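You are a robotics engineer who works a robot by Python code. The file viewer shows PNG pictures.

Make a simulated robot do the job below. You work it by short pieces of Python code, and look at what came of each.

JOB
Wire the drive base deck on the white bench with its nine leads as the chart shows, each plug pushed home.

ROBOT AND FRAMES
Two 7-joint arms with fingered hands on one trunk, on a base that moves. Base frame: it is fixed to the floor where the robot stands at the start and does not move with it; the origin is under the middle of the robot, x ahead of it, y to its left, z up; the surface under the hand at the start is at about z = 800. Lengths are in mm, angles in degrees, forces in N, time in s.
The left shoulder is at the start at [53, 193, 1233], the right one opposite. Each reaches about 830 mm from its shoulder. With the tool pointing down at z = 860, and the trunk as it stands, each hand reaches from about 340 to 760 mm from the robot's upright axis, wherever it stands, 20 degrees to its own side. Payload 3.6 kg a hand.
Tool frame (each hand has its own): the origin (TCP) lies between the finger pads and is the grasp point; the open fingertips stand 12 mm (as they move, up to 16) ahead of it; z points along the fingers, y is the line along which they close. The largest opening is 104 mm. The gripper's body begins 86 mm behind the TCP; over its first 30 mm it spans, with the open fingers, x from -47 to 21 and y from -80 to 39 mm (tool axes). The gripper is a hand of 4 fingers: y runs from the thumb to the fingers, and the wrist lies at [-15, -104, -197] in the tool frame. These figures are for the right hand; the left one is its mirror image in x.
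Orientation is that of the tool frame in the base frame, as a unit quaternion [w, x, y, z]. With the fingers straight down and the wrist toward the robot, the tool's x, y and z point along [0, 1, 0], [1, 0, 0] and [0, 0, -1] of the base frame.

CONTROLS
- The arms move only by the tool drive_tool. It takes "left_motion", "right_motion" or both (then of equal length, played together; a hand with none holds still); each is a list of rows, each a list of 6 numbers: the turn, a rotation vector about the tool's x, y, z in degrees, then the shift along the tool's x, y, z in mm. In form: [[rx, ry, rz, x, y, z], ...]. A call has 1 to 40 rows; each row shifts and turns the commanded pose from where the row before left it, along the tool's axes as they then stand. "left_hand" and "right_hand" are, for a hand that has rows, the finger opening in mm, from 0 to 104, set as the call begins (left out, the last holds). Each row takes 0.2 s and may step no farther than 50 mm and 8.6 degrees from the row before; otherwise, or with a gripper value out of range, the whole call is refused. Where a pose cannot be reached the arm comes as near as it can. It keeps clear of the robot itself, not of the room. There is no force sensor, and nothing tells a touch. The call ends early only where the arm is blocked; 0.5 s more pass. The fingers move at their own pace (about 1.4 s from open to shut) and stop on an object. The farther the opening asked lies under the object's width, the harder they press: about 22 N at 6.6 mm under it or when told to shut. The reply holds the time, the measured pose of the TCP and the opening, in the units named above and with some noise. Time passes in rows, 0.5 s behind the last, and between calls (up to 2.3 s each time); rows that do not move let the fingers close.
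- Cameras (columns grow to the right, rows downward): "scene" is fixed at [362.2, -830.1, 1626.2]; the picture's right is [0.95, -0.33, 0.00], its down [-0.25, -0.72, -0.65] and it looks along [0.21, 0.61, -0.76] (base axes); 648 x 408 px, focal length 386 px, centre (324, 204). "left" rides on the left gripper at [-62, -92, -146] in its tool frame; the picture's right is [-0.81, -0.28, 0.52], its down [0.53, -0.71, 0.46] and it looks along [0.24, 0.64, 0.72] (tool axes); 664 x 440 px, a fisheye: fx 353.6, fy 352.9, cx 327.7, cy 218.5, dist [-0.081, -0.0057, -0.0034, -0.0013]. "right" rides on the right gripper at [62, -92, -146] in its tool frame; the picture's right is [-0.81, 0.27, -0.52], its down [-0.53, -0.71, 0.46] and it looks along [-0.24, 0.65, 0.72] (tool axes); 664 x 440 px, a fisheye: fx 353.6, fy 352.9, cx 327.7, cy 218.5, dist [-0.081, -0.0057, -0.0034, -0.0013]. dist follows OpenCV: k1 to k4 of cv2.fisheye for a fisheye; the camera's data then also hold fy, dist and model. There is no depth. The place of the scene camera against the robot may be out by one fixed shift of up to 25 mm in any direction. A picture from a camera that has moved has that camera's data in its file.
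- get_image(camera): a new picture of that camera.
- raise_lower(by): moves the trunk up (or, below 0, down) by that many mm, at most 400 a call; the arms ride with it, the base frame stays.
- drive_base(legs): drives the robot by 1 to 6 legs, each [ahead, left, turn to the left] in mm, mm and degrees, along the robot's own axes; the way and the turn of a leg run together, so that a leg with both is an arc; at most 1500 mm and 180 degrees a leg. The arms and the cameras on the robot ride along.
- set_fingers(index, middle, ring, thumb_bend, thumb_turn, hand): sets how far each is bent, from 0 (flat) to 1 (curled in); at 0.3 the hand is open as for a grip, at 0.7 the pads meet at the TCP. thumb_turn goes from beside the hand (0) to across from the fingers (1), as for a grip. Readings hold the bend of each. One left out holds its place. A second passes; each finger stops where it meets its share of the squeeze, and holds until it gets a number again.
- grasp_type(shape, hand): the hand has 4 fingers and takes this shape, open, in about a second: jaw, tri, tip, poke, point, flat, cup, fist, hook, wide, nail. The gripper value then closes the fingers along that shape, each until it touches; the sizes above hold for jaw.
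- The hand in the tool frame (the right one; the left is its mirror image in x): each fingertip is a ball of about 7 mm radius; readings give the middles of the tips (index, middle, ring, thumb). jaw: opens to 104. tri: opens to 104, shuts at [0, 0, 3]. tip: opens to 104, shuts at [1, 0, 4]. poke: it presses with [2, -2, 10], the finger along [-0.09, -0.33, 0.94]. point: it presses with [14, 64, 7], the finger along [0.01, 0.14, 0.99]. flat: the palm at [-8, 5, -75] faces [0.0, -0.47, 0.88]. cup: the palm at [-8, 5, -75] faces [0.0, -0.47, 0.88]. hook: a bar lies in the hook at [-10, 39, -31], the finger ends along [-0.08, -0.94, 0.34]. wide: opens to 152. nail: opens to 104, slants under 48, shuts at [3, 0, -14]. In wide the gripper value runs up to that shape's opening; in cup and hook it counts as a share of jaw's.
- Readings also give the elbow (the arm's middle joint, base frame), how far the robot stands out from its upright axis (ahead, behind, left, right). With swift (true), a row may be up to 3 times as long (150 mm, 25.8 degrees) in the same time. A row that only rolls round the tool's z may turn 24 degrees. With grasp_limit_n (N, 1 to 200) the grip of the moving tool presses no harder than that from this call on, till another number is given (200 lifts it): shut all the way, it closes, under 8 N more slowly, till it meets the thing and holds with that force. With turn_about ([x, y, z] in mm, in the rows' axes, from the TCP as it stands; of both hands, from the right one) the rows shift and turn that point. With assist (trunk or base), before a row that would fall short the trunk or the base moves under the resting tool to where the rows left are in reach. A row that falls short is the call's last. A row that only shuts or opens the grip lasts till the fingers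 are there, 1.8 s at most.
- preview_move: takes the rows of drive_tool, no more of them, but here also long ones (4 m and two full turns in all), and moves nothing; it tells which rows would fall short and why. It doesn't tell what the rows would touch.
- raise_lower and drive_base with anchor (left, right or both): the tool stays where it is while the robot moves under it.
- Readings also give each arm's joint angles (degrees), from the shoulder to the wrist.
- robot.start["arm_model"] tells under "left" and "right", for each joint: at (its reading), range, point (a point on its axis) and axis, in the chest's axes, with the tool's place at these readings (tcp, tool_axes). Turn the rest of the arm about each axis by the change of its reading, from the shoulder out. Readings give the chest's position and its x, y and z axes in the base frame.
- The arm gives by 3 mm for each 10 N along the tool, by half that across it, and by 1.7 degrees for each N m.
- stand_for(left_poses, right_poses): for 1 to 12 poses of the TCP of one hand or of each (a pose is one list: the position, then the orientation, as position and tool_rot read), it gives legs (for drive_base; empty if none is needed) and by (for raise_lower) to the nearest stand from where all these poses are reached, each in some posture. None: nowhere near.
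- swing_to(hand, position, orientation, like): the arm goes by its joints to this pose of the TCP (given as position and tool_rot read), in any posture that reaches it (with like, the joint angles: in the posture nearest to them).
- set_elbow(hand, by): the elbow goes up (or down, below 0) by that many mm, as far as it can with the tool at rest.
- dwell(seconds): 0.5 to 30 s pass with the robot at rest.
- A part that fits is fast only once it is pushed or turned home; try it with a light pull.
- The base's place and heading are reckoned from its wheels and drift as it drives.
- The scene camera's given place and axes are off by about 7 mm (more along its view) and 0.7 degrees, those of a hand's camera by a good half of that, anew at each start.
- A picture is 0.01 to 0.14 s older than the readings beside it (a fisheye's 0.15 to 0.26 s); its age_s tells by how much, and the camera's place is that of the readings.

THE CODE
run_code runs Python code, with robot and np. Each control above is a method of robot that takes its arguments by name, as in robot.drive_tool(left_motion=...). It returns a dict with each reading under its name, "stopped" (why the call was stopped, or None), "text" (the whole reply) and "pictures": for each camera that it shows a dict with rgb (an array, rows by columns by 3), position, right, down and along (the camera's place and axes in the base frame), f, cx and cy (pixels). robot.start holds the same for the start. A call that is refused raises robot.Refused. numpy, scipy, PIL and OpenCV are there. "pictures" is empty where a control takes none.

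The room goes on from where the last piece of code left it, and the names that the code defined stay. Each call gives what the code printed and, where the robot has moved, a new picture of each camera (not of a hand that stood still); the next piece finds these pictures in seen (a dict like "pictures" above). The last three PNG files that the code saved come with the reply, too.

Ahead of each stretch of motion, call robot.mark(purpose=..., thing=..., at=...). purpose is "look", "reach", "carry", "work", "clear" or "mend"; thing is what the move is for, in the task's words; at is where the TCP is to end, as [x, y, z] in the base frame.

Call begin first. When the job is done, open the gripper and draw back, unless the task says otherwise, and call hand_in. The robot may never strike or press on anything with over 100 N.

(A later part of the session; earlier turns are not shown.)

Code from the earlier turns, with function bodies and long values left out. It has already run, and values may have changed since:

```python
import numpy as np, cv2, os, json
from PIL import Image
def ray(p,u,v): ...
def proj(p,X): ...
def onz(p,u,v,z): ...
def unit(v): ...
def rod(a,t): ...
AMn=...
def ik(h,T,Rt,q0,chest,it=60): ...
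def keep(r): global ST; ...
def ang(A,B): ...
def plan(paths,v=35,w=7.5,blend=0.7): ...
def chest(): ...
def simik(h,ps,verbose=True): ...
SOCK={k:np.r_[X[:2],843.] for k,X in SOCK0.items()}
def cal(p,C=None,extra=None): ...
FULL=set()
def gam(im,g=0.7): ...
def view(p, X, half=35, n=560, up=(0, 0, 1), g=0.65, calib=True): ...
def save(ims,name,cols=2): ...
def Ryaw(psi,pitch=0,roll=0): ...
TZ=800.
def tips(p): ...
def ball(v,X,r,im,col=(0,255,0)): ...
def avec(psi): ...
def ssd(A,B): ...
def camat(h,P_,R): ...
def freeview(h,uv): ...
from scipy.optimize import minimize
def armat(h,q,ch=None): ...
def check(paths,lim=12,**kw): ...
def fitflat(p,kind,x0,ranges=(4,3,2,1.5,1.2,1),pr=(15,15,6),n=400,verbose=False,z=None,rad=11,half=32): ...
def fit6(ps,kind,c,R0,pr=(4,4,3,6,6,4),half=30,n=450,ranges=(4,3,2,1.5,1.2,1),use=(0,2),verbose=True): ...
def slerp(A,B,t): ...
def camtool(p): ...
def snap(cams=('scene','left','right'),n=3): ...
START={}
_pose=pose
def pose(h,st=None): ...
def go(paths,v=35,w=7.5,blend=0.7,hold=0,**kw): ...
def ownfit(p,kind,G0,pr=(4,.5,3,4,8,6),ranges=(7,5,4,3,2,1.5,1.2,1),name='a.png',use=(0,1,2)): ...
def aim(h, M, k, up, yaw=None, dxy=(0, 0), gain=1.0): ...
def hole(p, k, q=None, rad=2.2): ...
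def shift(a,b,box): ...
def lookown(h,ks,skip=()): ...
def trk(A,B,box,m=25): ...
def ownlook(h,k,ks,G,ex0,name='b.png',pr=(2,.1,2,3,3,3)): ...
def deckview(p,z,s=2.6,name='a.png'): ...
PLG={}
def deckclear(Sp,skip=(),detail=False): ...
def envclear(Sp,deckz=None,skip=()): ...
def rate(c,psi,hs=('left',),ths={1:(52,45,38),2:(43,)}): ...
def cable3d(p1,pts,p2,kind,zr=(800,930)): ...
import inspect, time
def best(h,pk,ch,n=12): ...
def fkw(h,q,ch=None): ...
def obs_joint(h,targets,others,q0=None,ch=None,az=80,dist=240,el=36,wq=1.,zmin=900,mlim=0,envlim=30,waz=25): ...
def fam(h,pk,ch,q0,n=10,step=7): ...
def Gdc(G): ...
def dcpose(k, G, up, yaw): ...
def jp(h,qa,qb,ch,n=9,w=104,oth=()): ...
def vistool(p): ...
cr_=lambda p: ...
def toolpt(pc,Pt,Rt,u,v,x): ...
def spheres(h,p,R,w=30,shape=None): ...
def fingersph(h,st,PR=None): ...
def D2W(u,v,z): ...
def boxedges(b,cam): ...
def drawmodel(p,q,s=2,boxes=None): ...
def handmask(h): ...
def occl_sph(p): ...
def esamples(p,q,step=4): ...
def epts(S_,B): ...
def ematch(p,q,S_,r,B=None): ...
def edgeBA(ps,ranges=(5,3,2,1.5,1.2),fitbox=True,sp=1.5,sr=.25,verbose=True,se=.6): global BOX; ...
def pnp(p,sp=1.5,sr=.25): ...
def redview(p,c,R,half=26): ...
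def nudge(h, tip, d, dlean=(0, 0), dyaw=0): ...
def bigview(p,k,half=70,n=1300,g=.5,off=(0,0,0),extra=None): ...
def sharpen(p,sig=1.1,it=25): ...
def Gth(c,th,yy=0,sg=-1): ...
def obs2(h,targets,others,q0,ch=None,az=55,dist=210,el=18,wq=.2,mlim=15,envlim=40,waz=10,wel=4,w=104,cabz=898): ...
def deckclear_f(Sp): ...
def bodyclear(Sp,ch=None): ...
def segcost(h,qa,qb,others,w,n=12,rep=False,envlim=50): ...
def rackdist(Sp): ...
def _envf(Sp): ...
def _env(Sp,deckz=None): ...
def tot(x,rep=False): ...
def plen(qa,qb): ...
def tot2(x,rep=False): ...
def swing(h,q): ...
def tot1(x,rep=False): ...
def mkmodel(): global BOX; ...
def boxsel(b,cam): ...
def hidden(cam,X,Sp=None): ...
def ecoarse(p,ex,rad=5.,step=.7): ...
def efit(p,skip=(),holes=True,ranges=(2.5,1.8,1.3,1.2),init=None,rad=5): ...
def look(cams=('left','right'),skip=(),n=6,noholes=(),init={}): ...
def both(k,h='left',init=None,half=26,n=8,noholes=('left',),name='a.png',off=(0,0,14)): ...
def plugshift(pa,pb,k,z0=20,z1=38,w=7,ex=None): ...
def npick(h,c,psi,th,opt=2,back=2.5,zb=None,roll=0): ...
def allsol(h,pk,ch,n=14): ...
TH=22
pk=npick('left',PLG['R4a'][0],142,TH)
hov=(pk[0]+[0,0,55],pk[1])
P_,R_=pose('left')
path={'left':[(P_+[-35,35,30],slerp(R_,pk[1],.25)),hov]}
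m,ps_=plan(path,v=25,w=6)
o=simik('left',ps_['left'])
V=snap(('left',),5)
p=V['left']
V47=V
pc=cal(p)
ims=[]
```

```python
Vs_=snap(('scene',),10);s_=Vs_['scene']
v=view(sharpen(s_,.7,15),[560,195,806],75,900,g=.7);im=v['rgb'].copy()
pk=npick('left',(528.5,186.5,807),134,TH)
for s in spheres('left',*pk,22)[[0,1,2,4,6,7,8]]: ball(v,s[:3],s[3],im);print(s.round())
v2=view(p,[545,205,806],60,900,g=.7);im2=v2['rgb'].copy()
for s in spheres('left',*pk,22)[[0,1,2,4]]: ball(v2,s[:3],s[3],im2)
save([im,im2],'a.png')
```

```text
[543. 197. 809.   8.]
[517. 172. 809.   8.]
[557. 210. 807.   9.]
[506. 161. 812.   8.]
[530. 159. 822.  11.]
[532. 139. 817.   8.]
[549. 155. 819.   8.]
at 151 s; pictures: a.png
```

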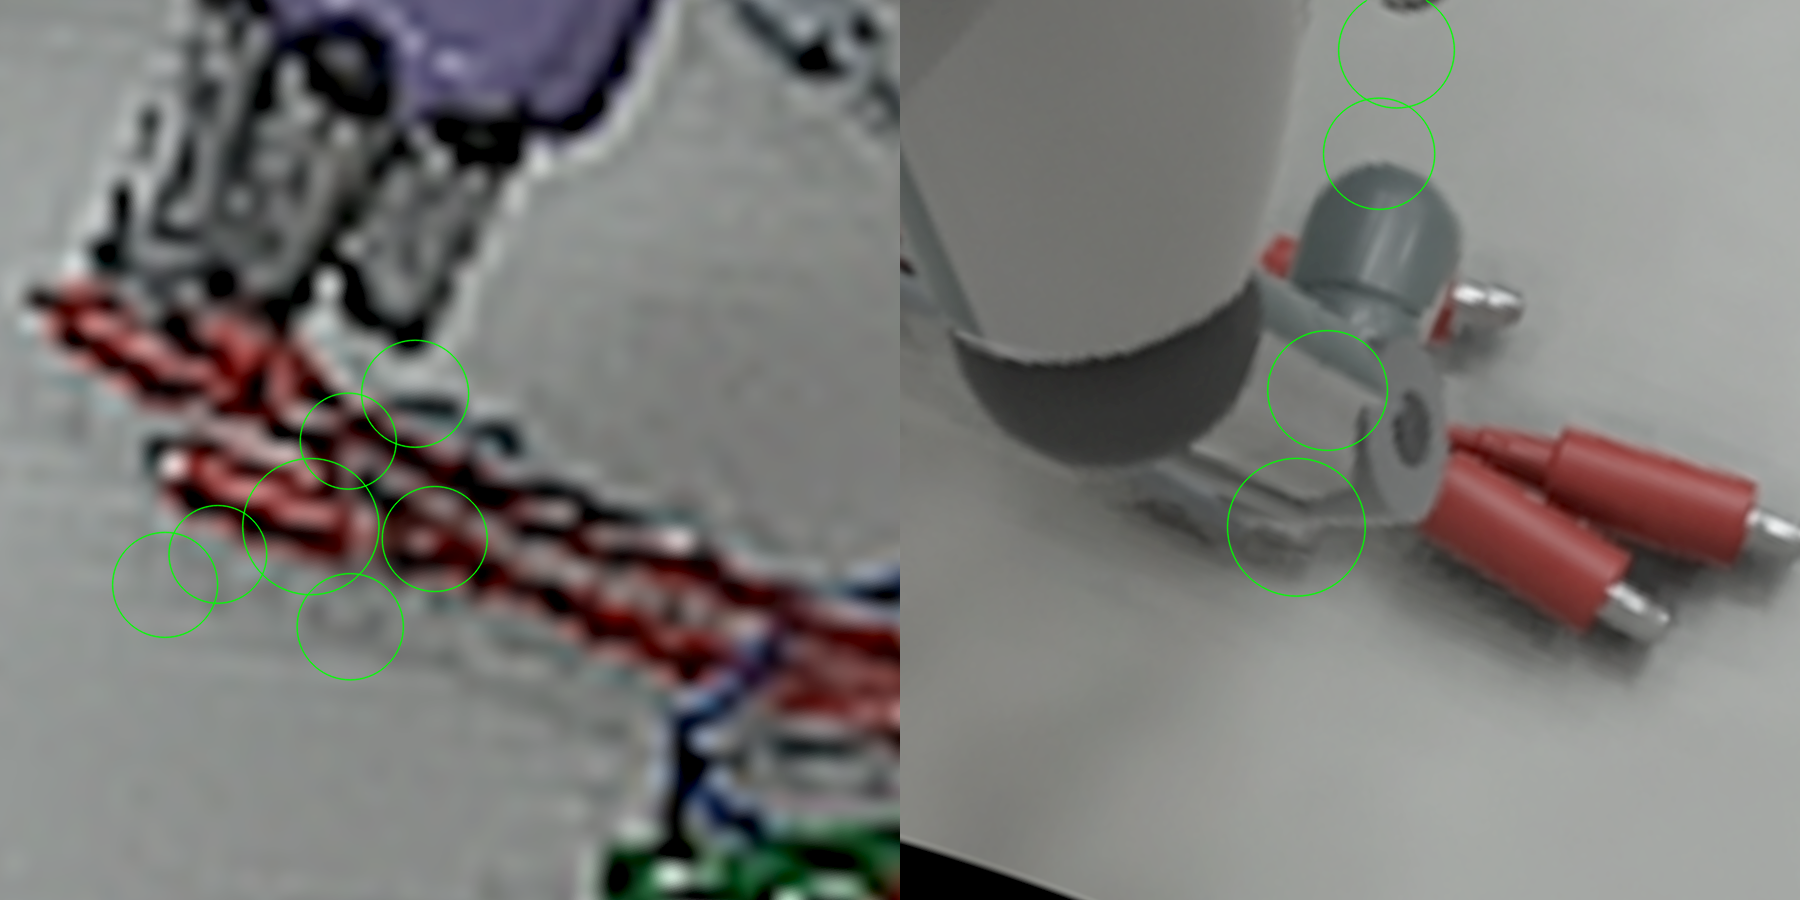

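```python
START['left']=camtool(p)
path={'left':[(pk[0]+[0,0,15],pk[1])]}
if check(path,v=14,w=4):
    r=go(path,v=14,w=4,hold=1,left_hand=18.5)
V=snap(('left',),5);p=V['left'];V48=V;print(p['st']['left_fingertips'])
x,im,c=fitflat(p,'DC',(528.5,186.5,134),rad=0,n=600,half=30,pr=(10,10,10));print(x)
c6,R6,vs,ims=fit6([p],'DC',c,Ryaw(x[2]),pr=(4,4,1,6,4,1),n=600);print(c6,R6[:,0])
save([im]+ims,'a.png',2)
```

```text
left max err 0.3 q end [  74.   52.  -68.   46.   86. -109. -138.] elbow [ 408.  127. 1103.] wrist [663. 196. 987.]
  clear {'left': 122, 'door': 101, 'back': 190, 'chart': 192, 'poster': 686, 'bench': 12, 'deck': 71} q6 max 113 worst elbow y 146
rows 5 between arms 178
left at [528.  188.  808.1] err [ 0.61  1.07 -1.45] 0.35 deg w 18.4 q [  70.   51.  -60.   45.   81. -111. -138.] elbow [406.6, 126.5, 1097.3] t 152.5
[[-3.8, 15.9, -13.8], [8.9, -4.1, -47.8], [25.1, -7.6, -55.8], [-3.1, -17.0, -15.2]]
[530.01 188.08 136.77]
x [ 0.12 -0.03  0.11  0.81  1.05 -0.06] 
sd [0.43 0.3  0.76 1.48 2.25 1.  ] inl [39] med res 0.22
[530.12 188.06 807.26] [-0.74  0.67 -0.02]
at 153 s; pictures: scene, left, a.png
```

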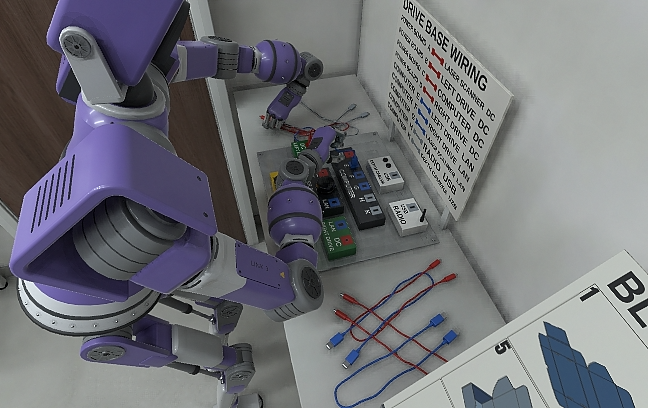

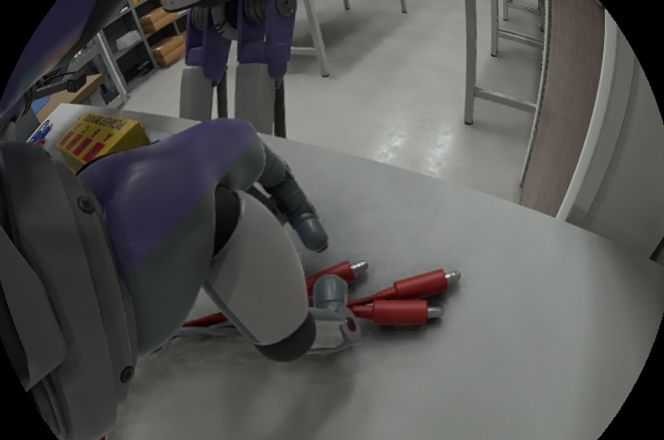

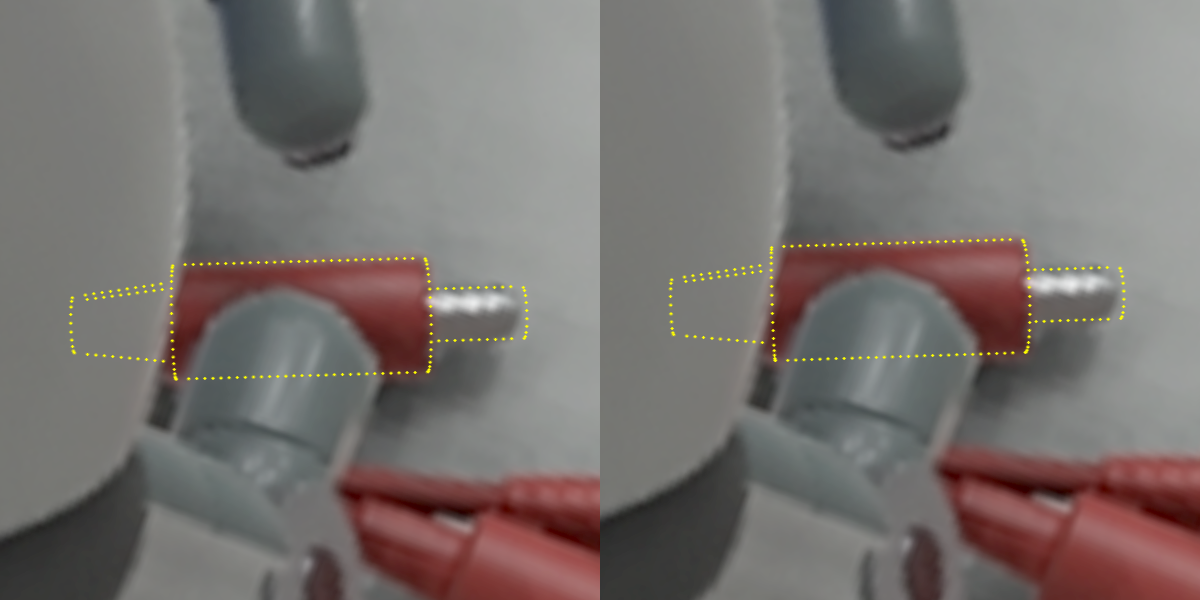

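```python
NP={'left':np.array([-3.4,-.8,-14.5]),'right':np.array([3.4,-.8,-14.5])}
x2,im,c2=fitflat(p,'DC',(516.9,233.2,127),rad=3,n=500,half=30,pr=(15,15,15));print('R3b',x2)
V47['left']['ex']=None;p['ex']=None
print(fit6([p,V47['left']],'DC',c2,Ryaw(x2[2]),pr=(4,4,4,6,4,1),n=500)[0])
START['left']=camtool(p)
pk=npick('left',(530,188,807),136.5,TH,back=2.5,zb=TZ+6.6);pk=(pk[0]+pk[1][:,1]*.6,pk[1])
r=go({'left':[pk]},v=6,w=3,hold=1);print(ST['left_fingertips'])
V=snap(('left',),5);p=V['left'];V49=V
G0=(NP['left']+pk[1].T@(2.5*avec(136.5)+[0,0,-1]),pk[1].T@Ryaw(136.5));print('expect',G0[0])
G=ownfit(p,'DC',G0,pr=(3,2,2,5,3,1),use=(0,2))
```

```text
R3b [516.96 234.24 127.41]
x [-2.01 -1.47 -4.53 -2.78 -5.13  0.63] 
sd [0.26 0.14 0.57 0.67 1.38 0.98] inl [46, 65] med res 0.36
[514.95 232.77 802.62]
left at [530.2 187.1 798.4] err [1.   0.27 5.07] 0.60 deg w 18.5 q [  71.   48.  -61.   39.   80. -110. -139.] elbow [414.3, 113.1, 1090.4] t 154.2
[[-3.8, 15.9, -13.8], [8.9, -4.1, -47.8], [25.1, -7.6, -55.8], [-3.3, -15.9, -15.8]]
expect [ -5.34  -0.8  -12.64]
x [ 0.61 -3.19 -0.44  0.11  0.26 -0.09] 
sd [0.18 0.45 0.66 1.42 2.06 1.  ] inl [43] med res 0.26
G [ -5.74  -3.99 -12.  ] axis [-0.93  0.    0.38] y [0. 1. 0.]
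at 154 s; pictures: scene, left, a.png
```

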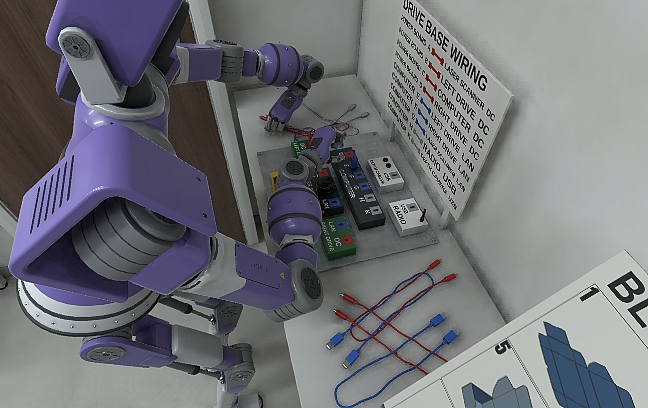

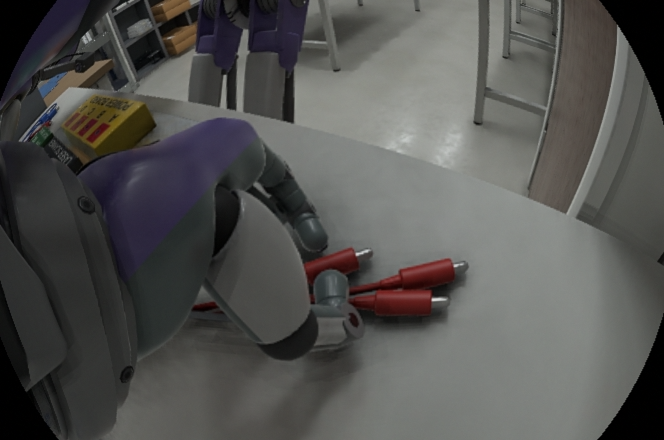

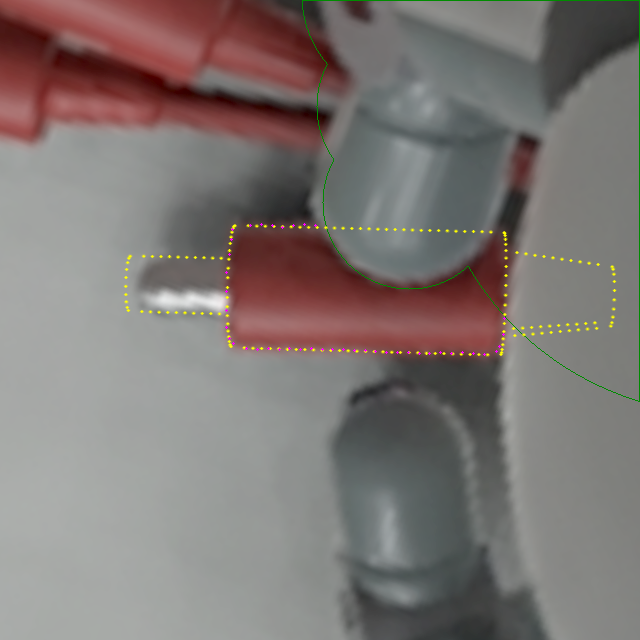

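```python
P_,R_=pose('left');y_=R_[:,1]
path={'left':[(P_+[0,0,5.5]+y_*1,R_),(P_+[0,0,5]+y_*19,R_),(P_+[0,0,.5]+y_*17,R_)]}
r=go(path,v=5,w=3,blend=.3,hold=1);print(ST['left_fingertips'])
V=snap(('left',),5);p=V['left'];V50=V
G=ownfit(p,'DC',(np.array([-5.5,-3,-12]),G[1]),pr=(4,3,3,10,3,1),use=(0,2))
```

```text
left at [519.1 172.7 797.8] err [ 1.61 -1.8   3.97] 0.51 deg w 19.2 q [  67.   52.  -59.   50.   83. -109. -133.] elbow [396.3, 130.1, 1084.6] t 156.2
[[-3.8, 15.9, -13.8], [8.9, -4.1, -47.8], [25.1, -7.6, -55.8], [-1.9, -17.5, -14.9]]
x [-1.07 -3.84 -2.13  6.78 -1.72 -0.14] 
sd [0.09 0.62 0.95 0.91 1.51 1.  ] inl [43] med res 0.29
G [ -3.72  -6.84 -10.44] axis [-0.93  0.12  0.35] y [ 0.11  0.99 -0.04]
at 158 s; pictures: scene, left, a.png
```

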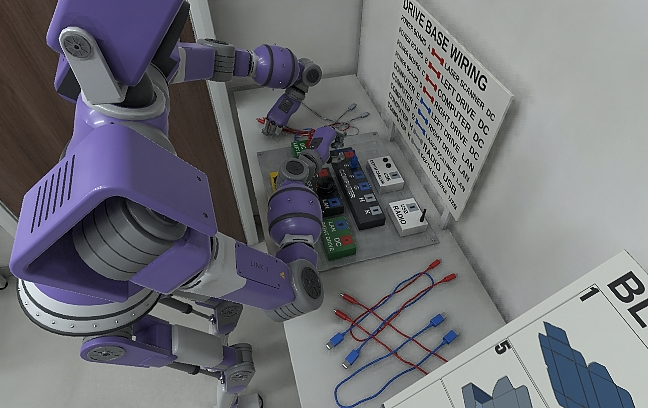

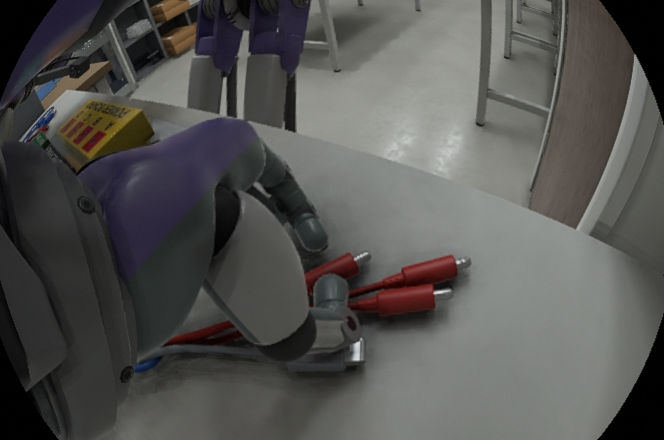

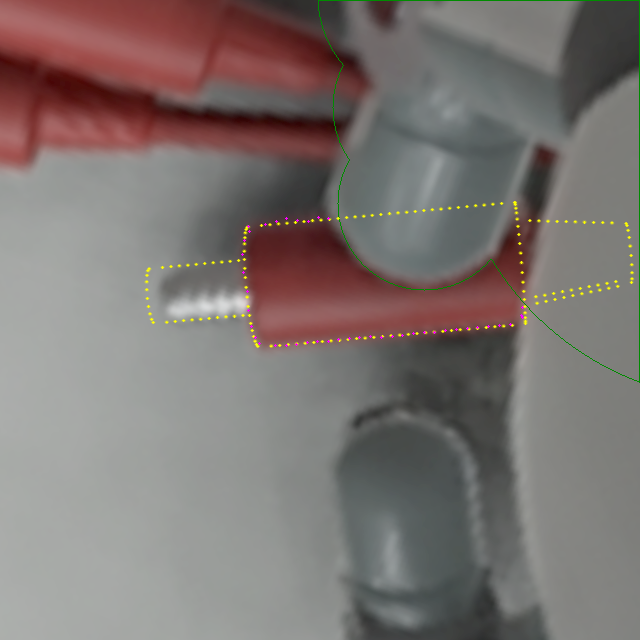

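```python
P_,R_=pose('left');y_=R_[:,1]
r=go({'left':[(P_+[0,0,1.8]-y_*2,R_)]},v=3,hold=0)
r=keep(robot.drive_tool(left_motion=[[0]*6],left_hand=0));print(ST['t'],ST['left_gripper_width'],ST['left_fingertips'],ST['left_position'])
P_,R_=pose('left')
robot.mark(purpose='carry',thing='red lead plug to POWER BOARD B',at=(SOCK['B']+[0,0,35]).round().tolist())
r=go({'left':[(P_+[0,0,18],R_)]},v=8,hold=0);print(ST['left_fingertips'])
V=snap(('left',),5);p=V['left'];V51=V
G=ownfit(p,'DC',Gth([-4.5,-2,-11],22,.04),pr=(3,.6,3,5,6,1),use=(0,2))
```

```text
left at [519.1 173.  797.2] err [ 0.23 -2.95  1.57] 0.56 deg w 18.3 q [  67.   52.  -59.   49.   83. -110. -133.] elbow [395.6, 127.9, 1089.8] t 159.2
160.9 4.5 [[-4.2, 8.9, -13.4], [8.7, -3.7, -53.2], [25.3, -6.7, -61.2], [-1.3, -12.8, -14.6]] [518.7, 173.8, 798.8]
left at [520.3 173.9 814.9] err [ 1.43 -2.05  1.27] 0.27 deg w 3.5 q [  68.   54.  -58.   53.   84. -112. -131.] elbow [390.4, 135.8, 1095.5] t 162.1
[[-3.1, 8.1, -12.6], [9.7, -2.4, -59.7], [24.8, -4.2, -65.5], [-1.3, -12.8, -14.6]]
x [-0.96 -0.46 -4.9  -2.13  0.43 -0.05] 
sd [0.23 0.56 0.86 1.73 2.59 1.  ] inl [35] med res 0.23
G [-1.79 -2.5  -6.81] axis [-0.92  0.    0.38] y [ 0.  1. -0.]
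at 162 s; pictures: scene, left, a.png
```

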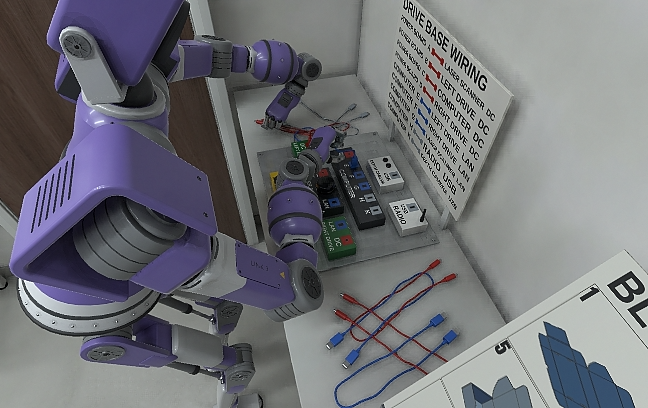

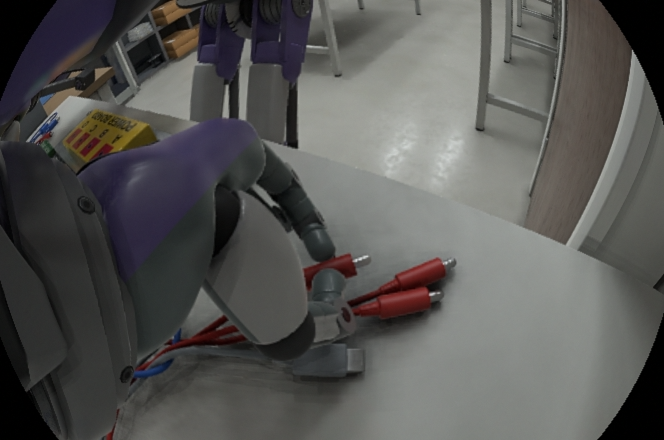

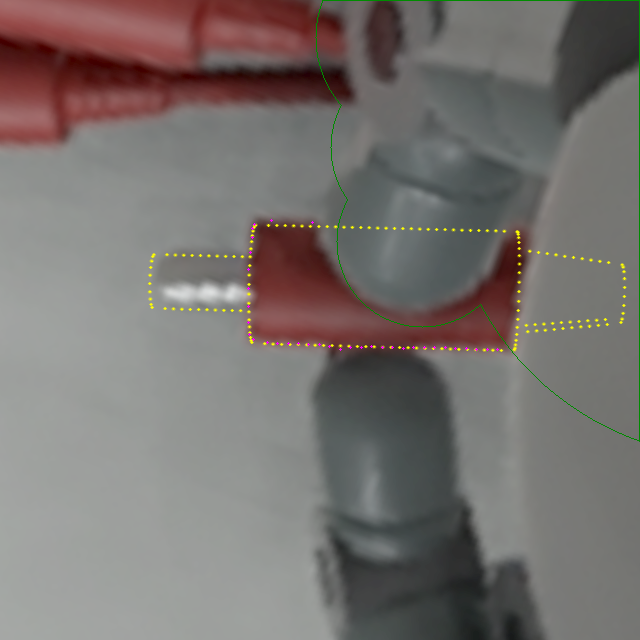

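```python
Gh=Gth([-2.5,-2.4,-8],20,.02);ch=chest()
for yw in (-90,-105,-120):
    f=dcpose('B',Gh,-9.7,yw);Sp=spheres('left',*f,5);print(yw,deckclear(Sp,detail=True),_env(Sp)['bench'],'wrist',Sp[12].round(),'cam',Sp[13].round(),'body',round(bodyclear(Sp)))
    fam('left',f,ch,[10,30,20,100,100,-60,-150],n=5)
```

```text
-90 (6, 'mod', 4) 44 wrist [340. -29. 935.  55.] cam [355. -34. 845.  23.] body 180
    [  -8.  -21.   30.  127.   72.  -75. -163.] e 0.0 elbow [ 106. -198.  961.] 120
    [ -11.  -16.   26.  127.   74.  -69. -161.] e 0.0 elbow [  90. -173.  961.] 123
    [ -17.    0.   15.  127.   80.  -52. -157.] e 0.0 elbow [ 59. -91. 970.] 129
    [ -20.   17.    5.  127.   85.  -33. -153.] e 0.0 elbow [ 57.  -5. 991.] 134
    [ -20.   35.   -5.  127.   90.  -15. -151.] e 0.1 elbow [  83.   75. 1020.] 117
    [ -18.   45.  -12.  127.  103.   -4. -159.] e 0.1 elbow [ 111.  115. 1040.] 76
-105 (6, 'mod', 4) 28 wrist [371.  12. 935.  55.] cam [385.   3. 845.  23.] body 231
    [ -16.   45.   -4.  122.  115.  -27. -170.] e 0.1 elbow [ 121.  117. 1036.] 74
    [ -16.   40.   -1.  122.  109.  -31. -166.] e 0.1 elbow [ 110.   99. 1024.] 90
    [ -15.   25.    8.  122.   97.  -47. -160.] e 0.0 elbow [ 87.  33. 988.] 114
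    [ -11.    8.   18.  122.   88.  -65. -159.] e 0.0 elbow [ 89. -47. 958.] 108
    [  -5.   -7.   29.  122.   80.  -83. -161.] e 0.0 elbow [ 117. -125.  940.] 101
    [   5.  -20.   41.  122.   71.  -99. -166.] e 0.0 elbow [ 165. -191.  937.] 91
-120 (6, 'mod', 4) 21 wrist [413.  43. 935.  55.] cam [423.  31. 845.  23.] body 245
    [  -9.   42.   -0.  115.  114.  -50. -170.] e 0.1 elbow [ 143.  109. 1016.] 77
    [  -9.   42.   -0.  115.  114.  -50. -170.] e 0.1 elbow [ 143.  109. 1016.] 77
    [  -8.   32.    7.  115.  105.  -61. -165.] e 0.0 elbow [129.  66. 987.] 94
    [  -4.   16.   17.  115.   94.  -78. -162.] e 0.0 elbow [128.  -7. 951.] 87
    [   2.    1.   28.  115.   84.  -95. -163.] e 0.0 elbow [152. -82. 928.] 77
    [  11.  -12.   40.  115.   74. -111. -166.] e 0.0 elbow [ 195. -147.  922.] 66
at 162 s; pictures: none, as the robot has not moved
```

```python
YW=-105
fB=dcpose('B',Gh,12,YW);qB=ik('left',*fB,[-12,20,10,122,95,-52,-160],ch,60)[0]
othL=[np.r_[spheres('left',*dcpose('B',Gh,u,YW),20),armat('left',qB)] for u in (-10,25)]+[spheres('left',fB[0]-fB[1][:,2]*35+[0,0,10],fB[1],24)]
qr=ST['right_joint angles']
res=[obs2('right',[SOCK['B']],othL,q0,w=40,az=62,el=17,dist=200,wq=.1) for q0 in (qr,[30,20,-40,120,-30,-40,30],[20,30,-20,120,0,-40,0])]
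```

```text
q [ 53.   8. -80.  91. -42. -40.  48.] tcp [641. -97. 856.] cam [ 468. -157.  870.] [(60, 33, 31, [148.0, 280.0])] env 28 61 deck -18 other -17 body 141 J 209.9
q [  6.  12. -42. 121. -91. -68.  51.] tcp [ 578. -438.  927.] cam [ 452. -308.  902.] [(199, 72, 18, [242.0, 133.0])] env 76 84 deck 63 other 108 body 25 J 1.1
q [  -0.   14.  -39.  118. -121.  -59.   87.] tcp [ 564. -409.  970.] cam [ 432. -304.  898.] [(201, 66, 17, [109.0, 91.0])] env 68 83 deck 61 other 110 body 25 J 0.4
at 162 s; pictures: none, as the robot has not moved
```

```python
def campose(h,X,az,el,dist,uv,roll):
    d=np.array([np.cos(np.radians(el))*np.cos(np.radians(az)),np.cos(np.radians(el))*np.sin(np.radians(az)),-np.sin(np.radians(el))]);pos=X-d*dist
    c0=camat(h,np.zeros(3),np.eye(3));dt=ray(c0,*uv);a=unit(np.cross(dt,[0,0,1.]));A=np.c_[dt,a,np.cross(dt,a)];b=unit(np.cross(d,[0,0,1.]));b=rod(d,np.radians(roll))@b
    R=np.c_[d,b,np.cross(d,b)]@A.T;return pos-R@c0['position'],R
def obs3(h,X,others,az,el=18,dist=200,waz=12,wel=5,wd=45,w=40,ch=None,extra=(),nroll=8,q0=None,wm=1.,dk0=22):
    ch=ch or chest();rng=AMn[h]['rng'];qc=np.array(ST[h+'_joint angles'] if q0 is None else q0,float);pc,Rc_=fkw(h,qc,ch);sg=1 if h=='right' else -1
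    def ev(x,qi,rep=False):
        uv=(327.7+sg*(-160+40*x[3]),200+40*x[4]);p,R=campose(h,X,az+waz*x[0],el+wel*x[1],dist+wd*x[2],uv,30*x[5]);q,e,pts=ik(h,p,R,qi,ch,25)
        Sp=spheres(h,p,R,w);A=armat(h,q,ch);al=np.r_[Sp,A];c=camat(h,p,R)
        J=x[:3]@x[:3]+e+sum((max(0,40-freeview(h,proj(c,Y)))/12)**2 for Y in (X,X+[0,0,35],*extra))+wm*(np.linalg.norm(p-pc)/400+ang(R,Rc_)/90)
        mg=np.min(np.minimum(q-rng[:,0],rng[:,1]-q));en=min(_envf(al).values());dk=deckclear_f(al);dd=min(ssd(al,o) for o in others);bd=bodyclear(np.r_[Sp,A[:7]],ch)
        J+=(max(0,15-mg)/4)**2+(max(0,35-en)/6)**2+(max(0,dk0-dk)/4)**2+(max(0,35-dd)/6)**2+(max(0,35-bd)/8)**2+(max(0,q[3]-130)/4)**2+(max(0,q[1]-70)/5)**2
        if rep: print('J %.1f'%J,'az/el/d',round(az+waz*x[0]),round(el+wel*x[1]),round(dist+wd*x[2]),'uv',np.round(uv),'tcp',p.round(),'cam',c['position'].round(),'q',q.round(),'elbow',pts[3].round(),'env %d deck %d other %d body %d turn %d'%(en,dk,dd,bd,ang(R,Rc_)))
        return J,q,(p,R)
    st=sorted([(ev(np.r_[0,0,0,0,0,r_],qc)[0],r_) for r_ in np.linspace(-6,6,nroll*2,endpoint=False)])[:3];out=[]
    for _,r_ in st:
        x=np.r_[0,0,0,0,0,r_];o=minimize(lambda x:ev(x,qc)[0],x,method='Powell',options=dict(xtol=.05,ftol=.02,maxfev=350));out.append(ev(o.x,qc,True))
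    return min(out,key=lambda o:o[0])
t0=time.time();J,qo,po=obs3('right',SOCK['B'],othL,az=62,el=17,extra=(SOCK['A'],));print(time.time()-t0)
```

```text
J 0.4 az/el/d 61 17 197 uv [126. 115.] tcp [ 593. -231.  896.] cam [ 421. -295.  897.] q [ 46.  35. -77. 119. -49. -38.  52.] elbow [ 348. -643.  983.] env 39 deck 30 other 69 body 141 turn 2
J 0.4 az/el/d 62 17 197 uv [120. 114.] tcp [ 594. -234.  898.] cam [ 422. -295.  897.] q [ 45.  35. -76. 119. -50. -38.  53.] elbow [ 345. -644.  982.] env 40 deck 31 other 72 body 141 turn 1
J 0.7 az/el/d 62 17 202 uv [163. 280.] tcp [ 553. -173.  909.] cam [ 420. -299.  898.] q [ 36.  30. -61. 112. -57.   1.  66.] elbow [ 313. -623.  959.] env 62 deck 23 other 37 body 156 turn 29
3.4593451023101807
at 162 s; pictures: none, as the robot has not moved
```

```python
P_,R_=pose('left');Pr,Rr=pose('right')
m1=(np.array([512,130,880.]),slerp(R_,fB[1],.3));m2=(np.array([505,10,900.]),slerp(R_,fB[1],.8))
path={'left':[m1,m2],'right':[((Pr+po[0])/2+[0,0,14],Rr),po]}
m,ps_=plan(path,v=22,w=5.5);o=simik('left',ps_['left'])
for x in o[::3]: print(x[0].round(),round(x[1],1),x[2][3].round())
if check(path,v=22,w=5.5):
    r=go(path,v=22,w=5.5,hold=0)
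    V=snap(n=4);V52=V
    Image.fromarray(gam(V['left']['rgb'],.7)).resize((1328,880),Image.LANCZOS).save('a.png')
    save([view(V['scene'],[600,130,815],170,1000,g=.7)['rgb']],'b.png',1)
```

```text
left max err 0.3 q end [ 115.  107. -132.  120.  145.  -35. -170.] elbow [ 169.  204. 1207.] wrist [ 400.  148. 1042.]
[  67.   54.  -58.   52.   84. -111. -132.] 0.0 [ 391.  136. 1097.]
[  60.   65.  -51.   70.   94. -105. -126.] 0.0 [ 345.  170. 1119.]
[  49.   80.  -44.   89.  110.  -87. -127.] 0.0 [ 289.  202. 1172.]
[  39.   93.  -47.  102.  128.  -61. -138.] 0.0 [ 257.  211. 1232.]
[  40.  101.  -59.  113.  150.  -40. -162.] 0.1 [ 240.  209. 1268.]
[ 112.  106. -129.  119.  146.  -35. -170.] 0.0 [ 173.  205. 1211.]
left max err 0.3 q end [ 115.  107. -132.  120.  145.  -35. -170.] elbow [ 169.  204. 1207.] wrist [ 400.  148. 1042.]
  clear {'left': 135, 'door': 47, 'back': 201, 'chart': 199, 'poster': 692, 'bench': 18, 'deck': 65} q6 max 111 worst elbow y 212
right max err 0.3 q end [ 45.  35. -77. 119. -50. -38.  53.] elbow [ 345. -644.  982.] wrist [ 425. -366.  958.]
  clear {'left': 462, 'door': 438, 'back': 210, 'chart': 167, 'poster': 41, 'bench': 68, 'deck': 20} q6 max 44 worst elbow y -649
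rows 16 between arms 181
left at [504.8   7.5 900.8] err [-0.2 -2.5  0.8] 0.31 deg w 0.0 q [ 109.  105. -127.  120.  149.  -33. -172.] elbow [176.5, 206.8, 1215.6] t 166.6
right at [ 593.7 -234.5  897.5] err [-0.71 -0.67 -0.03] 0.21 deg w 39.9 q [ 45.  35. -77. 119. -50. -39.  54.] elbow [343.5, -640.8, 981.5] t 166.6
at 167 s; pictures: scene, right, left, a.png, b.png
```

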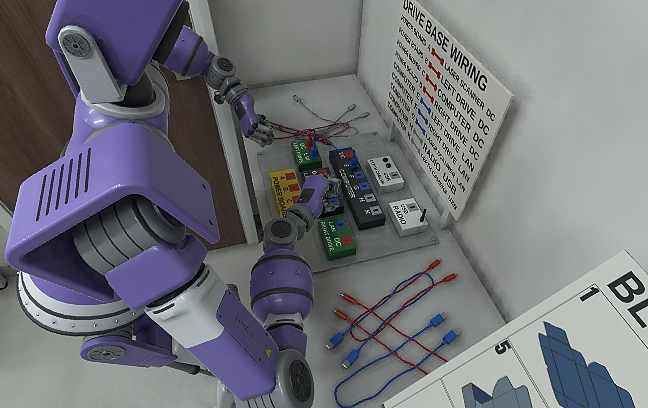

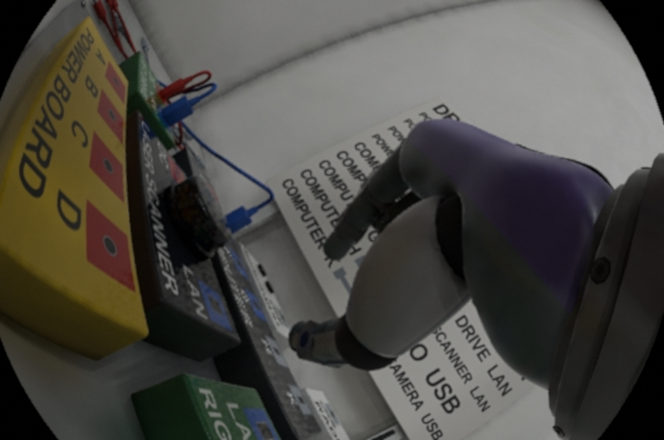

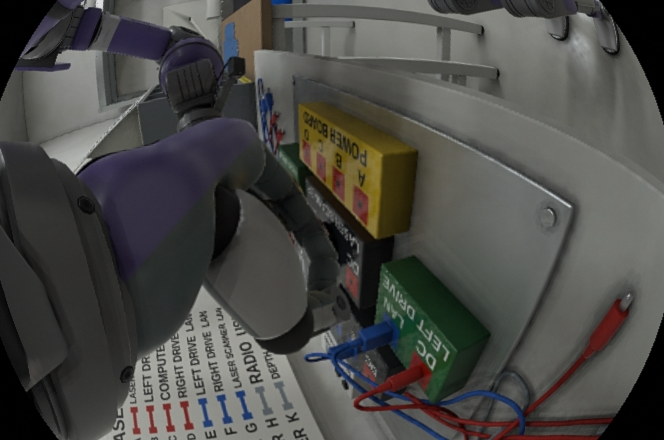

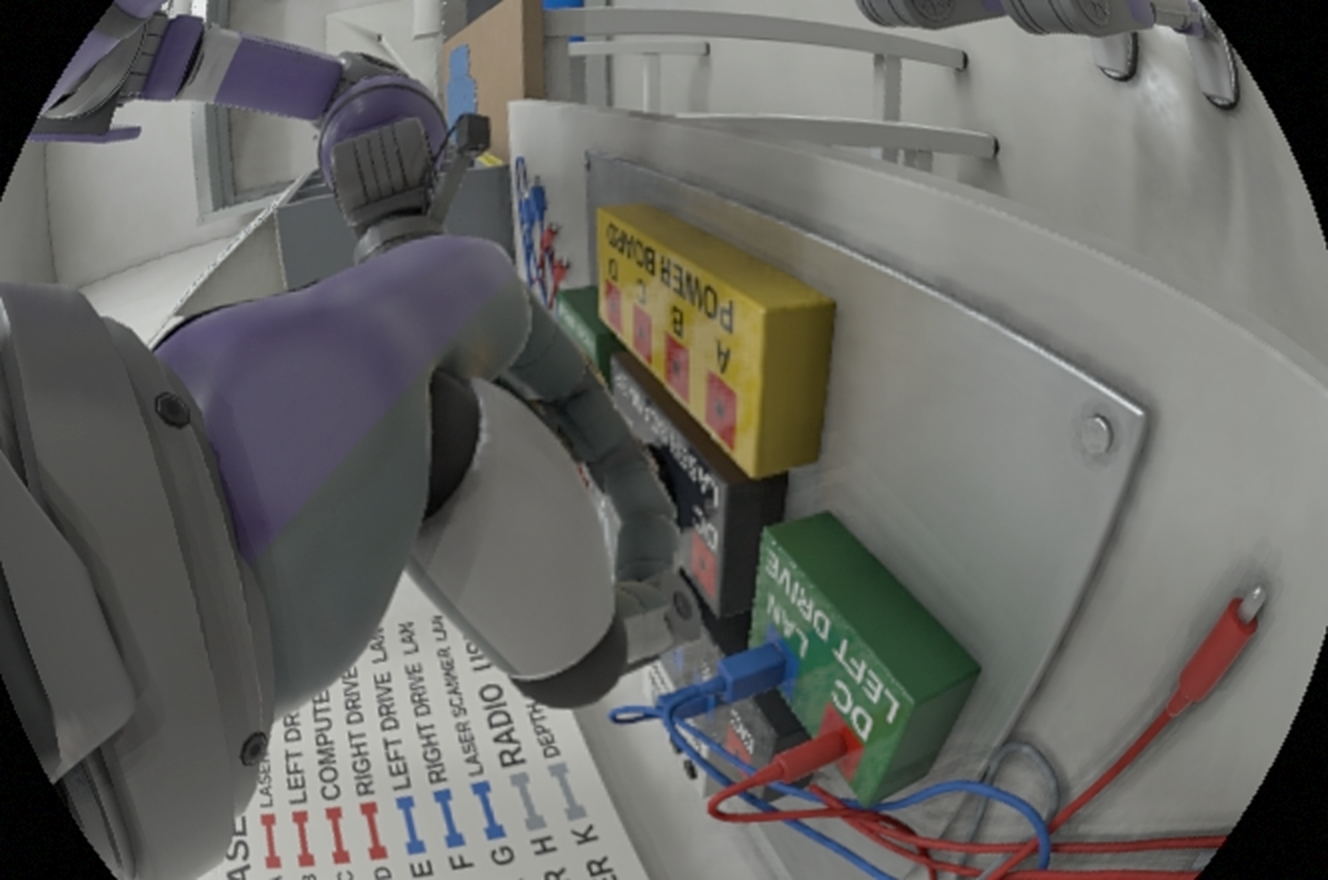

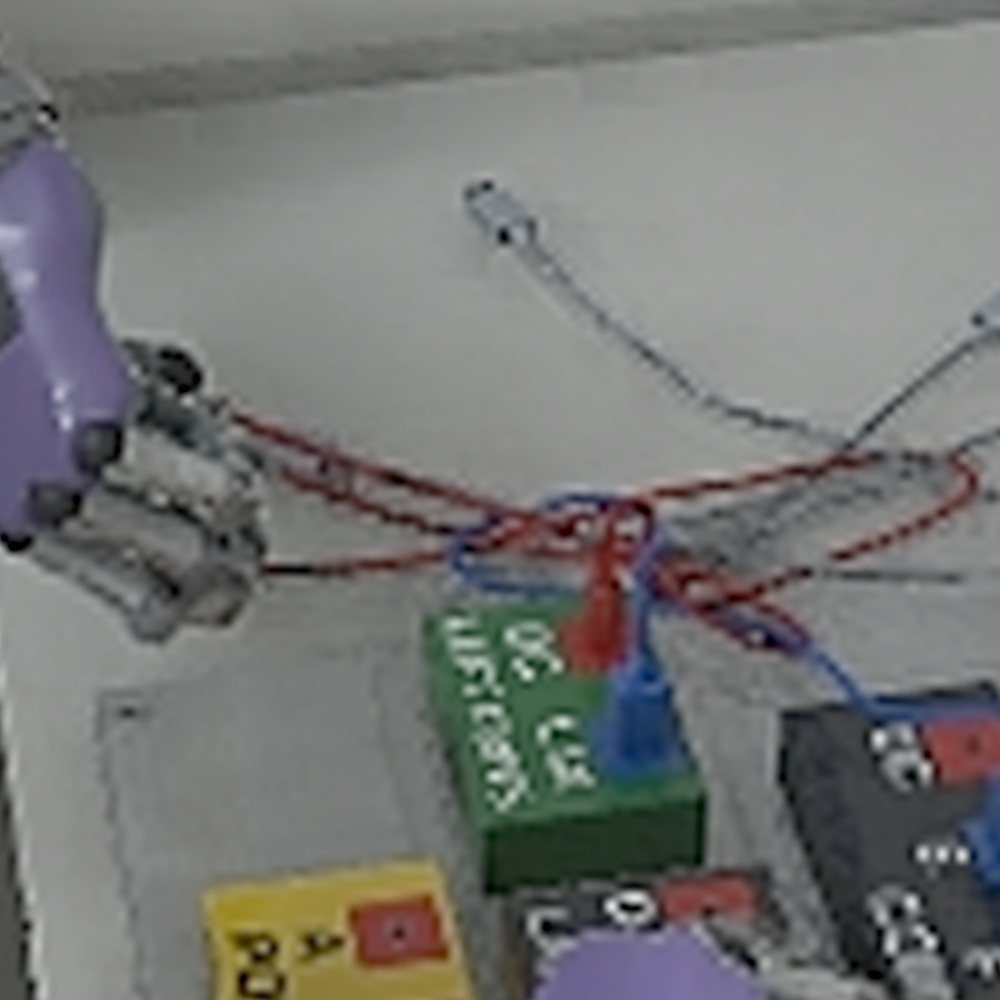

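```python
p=V52['left'];efit(p)
pc=cal(p,extra=p['pnp']);X0=onz(pc,610,325,808);X1=onz(pc,627,297,806);psi0=np.degrees(np.arctan2(*(X1-X0)[1::-1]));print(X0,X1,psi0)
c6,R6,vs,ims=fit6([p],'DC',X0,Ryaw(psi0,5),pr=(8,8,2,10,8,1),n=600);print(c6,R6[:,0]);psi=np.degrees(np.arctan2(R6[1,0],R6[0,0]))
save(ims+[view(pc,[610,120,815],80,600,calib=False)['rgb']],'a.png',2)
TH=12;pk=npick('left',c6,psi,TH);print(allsol('left',pk,chest()))
hov=(pk[0]+[0,0,22],pk[1]);P_,R_=pose('left')
path={'left':[(P_+[-5,45,-15],slerp(R_,pk[1],.55)),hov]}
def trace(path,h,**kw):
    m,ps_=plan(path,**kw);o=simik(h,ps_[h],False)
    for x in o[::max(1,len(o)//6)]+[o[-1]]: print('   ',x[0].round(),round(x[1],1),x[2][3].round())
trace(path,'left',v=22,w=6);print(check(path,v=22,w=6))
```

```text
left 0 519 med 0.33 [ 0.24  0.15 -0.1  -0.85 -2.47  1.5 ] sd [0.29 0.23 0.3 ]
[491.56 126.83 808.  ] [474.59 128.29 806.  ] 175.08052633193816
x [-0.15 -0.57  1.02 -4.34 -5.27  0.02] 
sd [0.6  0.1  0.89 0.2  0.72 1.  ] inl [60] med res 0.28
[491.41 126.26 809.02] [-0.99  0.16  0.  ]
m37 [68, 72, -79, 71, 122, -78, -111] e[328, 185, 1145] c49 | m29 [46, 68, -46, 71, -70, 86, 73] e[309, 179, 1112] c51
    [ 115.  106. -131.  119.  146.  -35. -170.] 0.0 [ 169.  204. 1207.]
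    [ 110.  105. -126.  119.  141.  -36. -160.] 0.0 [ 178.  206. 1214.]
    [ 105.  101. -117.  116.  133.  -42. -140.] 0.0 [ 198.  210. 1220.]
    [ 104.   97. -112.  112.  128.  -50. -125.] 0.0 [ 221.  211. 1220.]
    [ 103.   91. -111.  104.  127.  -58. -117.] 0.0 [ 253.  211. 1215.]
    [ 101.   83. -113.   91.  129.  -65. -114.] 0.0 [ 295.  205. 1205.]
    [  97.   74. -115.   76.  133.  -72. -114.] 0.0 [ 338.  191. 1189.]
    [  97.   73. -115.   75.  134.  -73. -114.] 0.1 [ 342.  189. 1187.]
left max err 0.1 q end [  97.   73. -115.   75.  134.  -73. -114.] elbow [ 342.  189. 1187.] wrist [ 566.  219. 1006.]
  clear {'left': 128, 'door': 47, 'back': 289, 'chart': 288, 'poster': 711, 'bench': 18, 'deck': 40} q6 max 73 worst elbow y 212
rows 13 between arms 193
True
at 167 s; pictures: scene, a.png
```

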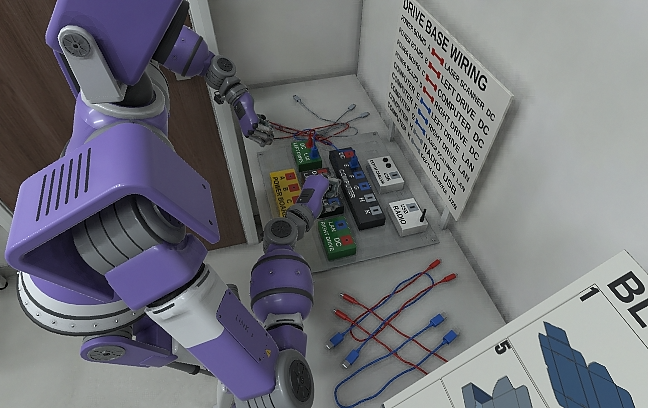

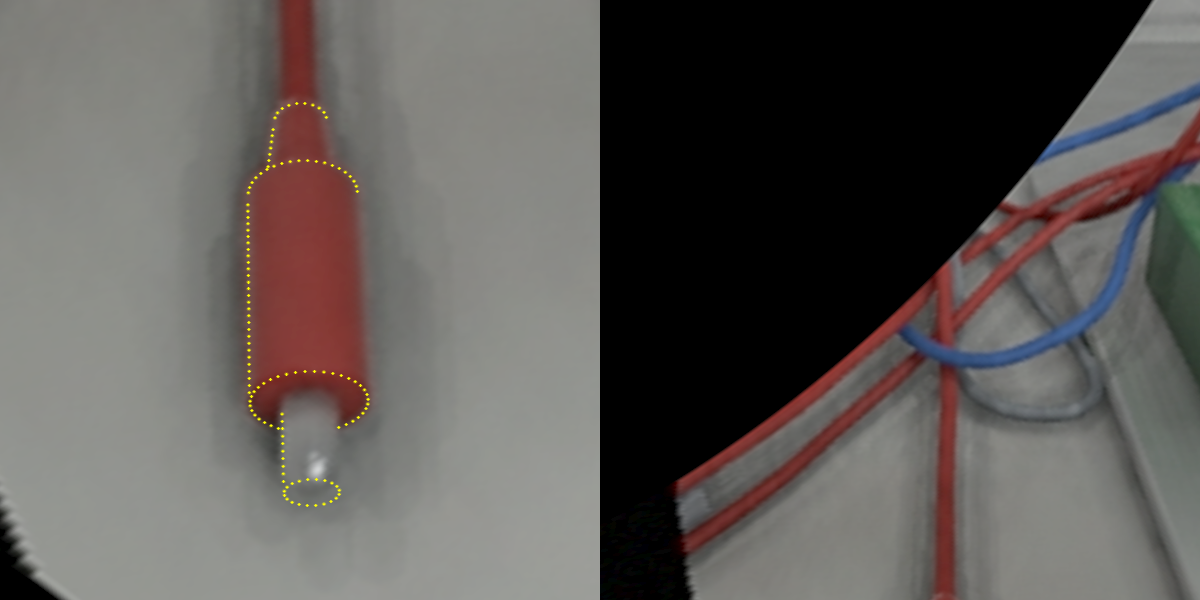

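```python
robot.mark(purpose='mend',thing='dropped red lead plug for POWER BOARD B',at=pk[0].round().tolist())
hov=(pk[0]+[0,0,16],pk[1]);path={'left':[(P_+[-5,45,-15],slerp(R_,pk[1],.55)),(hov[0]+[0,-4,16],pk[1]),hov]}
r=go(path,v=22,w=6,hold=1,left_hand=21)
V=snap(('left',),5);p=V['left'];V53=V;print(p['st']['left_fingertips'])
x,im,c=fitflat(p,'DC',(491.4,126.3,171),rad=3,n=600,half=30,pr=(10,10,10));print(x)
save([im],'a.png',1)
```

```text
left at [495.3 121.9 809.8] err [ 1.24 -3.12 -0.06] 0.23 deg w 20.8 q [  94.   73. -112.   74.  133.  -73. -113.] elbow [344.1, 185.8, 1183.1] t 169.7
[[-3.2, 18.3, -13.6], [9.4, -5.0, -47.6], [25.3, -7.2, -54.6], [-2.5, -17.3, -15.4]]
[494.72 127.2  170.5 ]
at 170 s; pictures: scene, left, a.png
```

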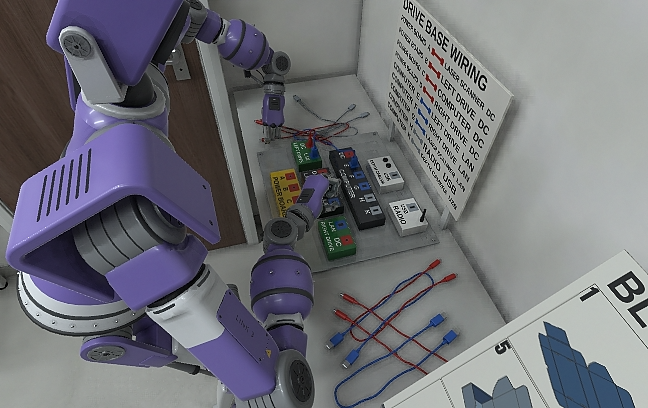

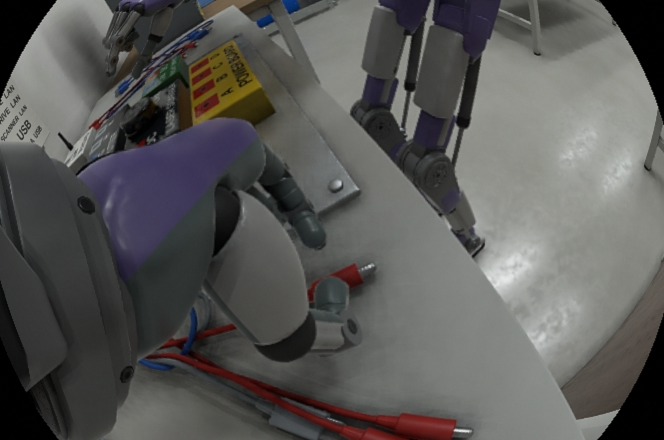

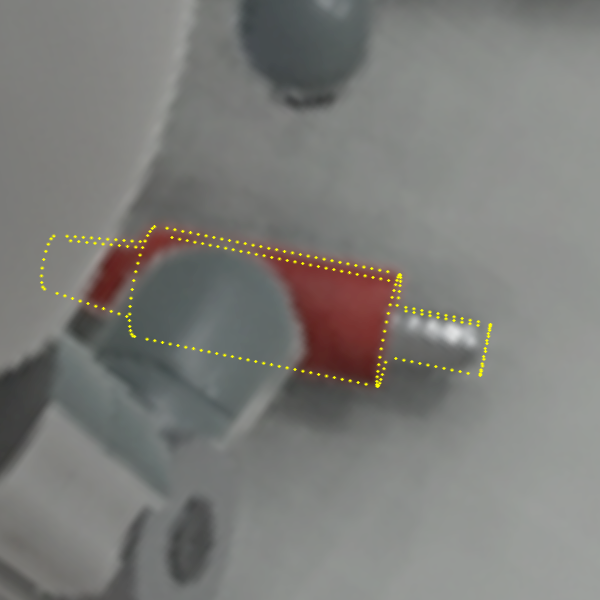

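```python
START['left']=camtool(p)
pk=npick('left',(x[0],x[1],807),x[2],TH,back=2.,zb=TZ+6.5)
r=go({'left':[(pk[0]+[0,0,9],pk[1]),pk]},v=6,w=3,hold=1);print(ST['left_fingertips'],'ball z',(_pose('left')[0]+_pose('left')[1]@NP['left'])[2]-TZ)
V=snap(('left',),5);p=V['left'];V54=V
G=ownfit(p,'DC',Gth([-4.5,-1,-10],12),pr=(3,2,2,5,3,1),use=(0,2))
```

```text
left at [495.3 128.  793.3] err [-1.56  1.97  0.24] 0.33 deg w 20.8 q [  91.   71. -112.   70.  134.  -72. -116.] elbow [351.1, 184.7, 1166.6] t 171.3
[[-3.2, 18.3, -13.6], [9.4, -5.0, -47.6], [25.3, -7.2, -54.6], [-2.5, -17.3, -15.4]] ball z 6.745006533261744
x [ 1.58 -0.24  5.73  0.44  0.15 -0.08] 
sd [0.25 0.49 0.71 1.33 1.89 1.  ] inl [48] med res 0.35
G [ -7.24  -1.24 -15.28] axis [-0.98  0.01  0.21] y [ 0.01  1.   -0.  ]
at 171 s; pictures: scene, left, a.png
```

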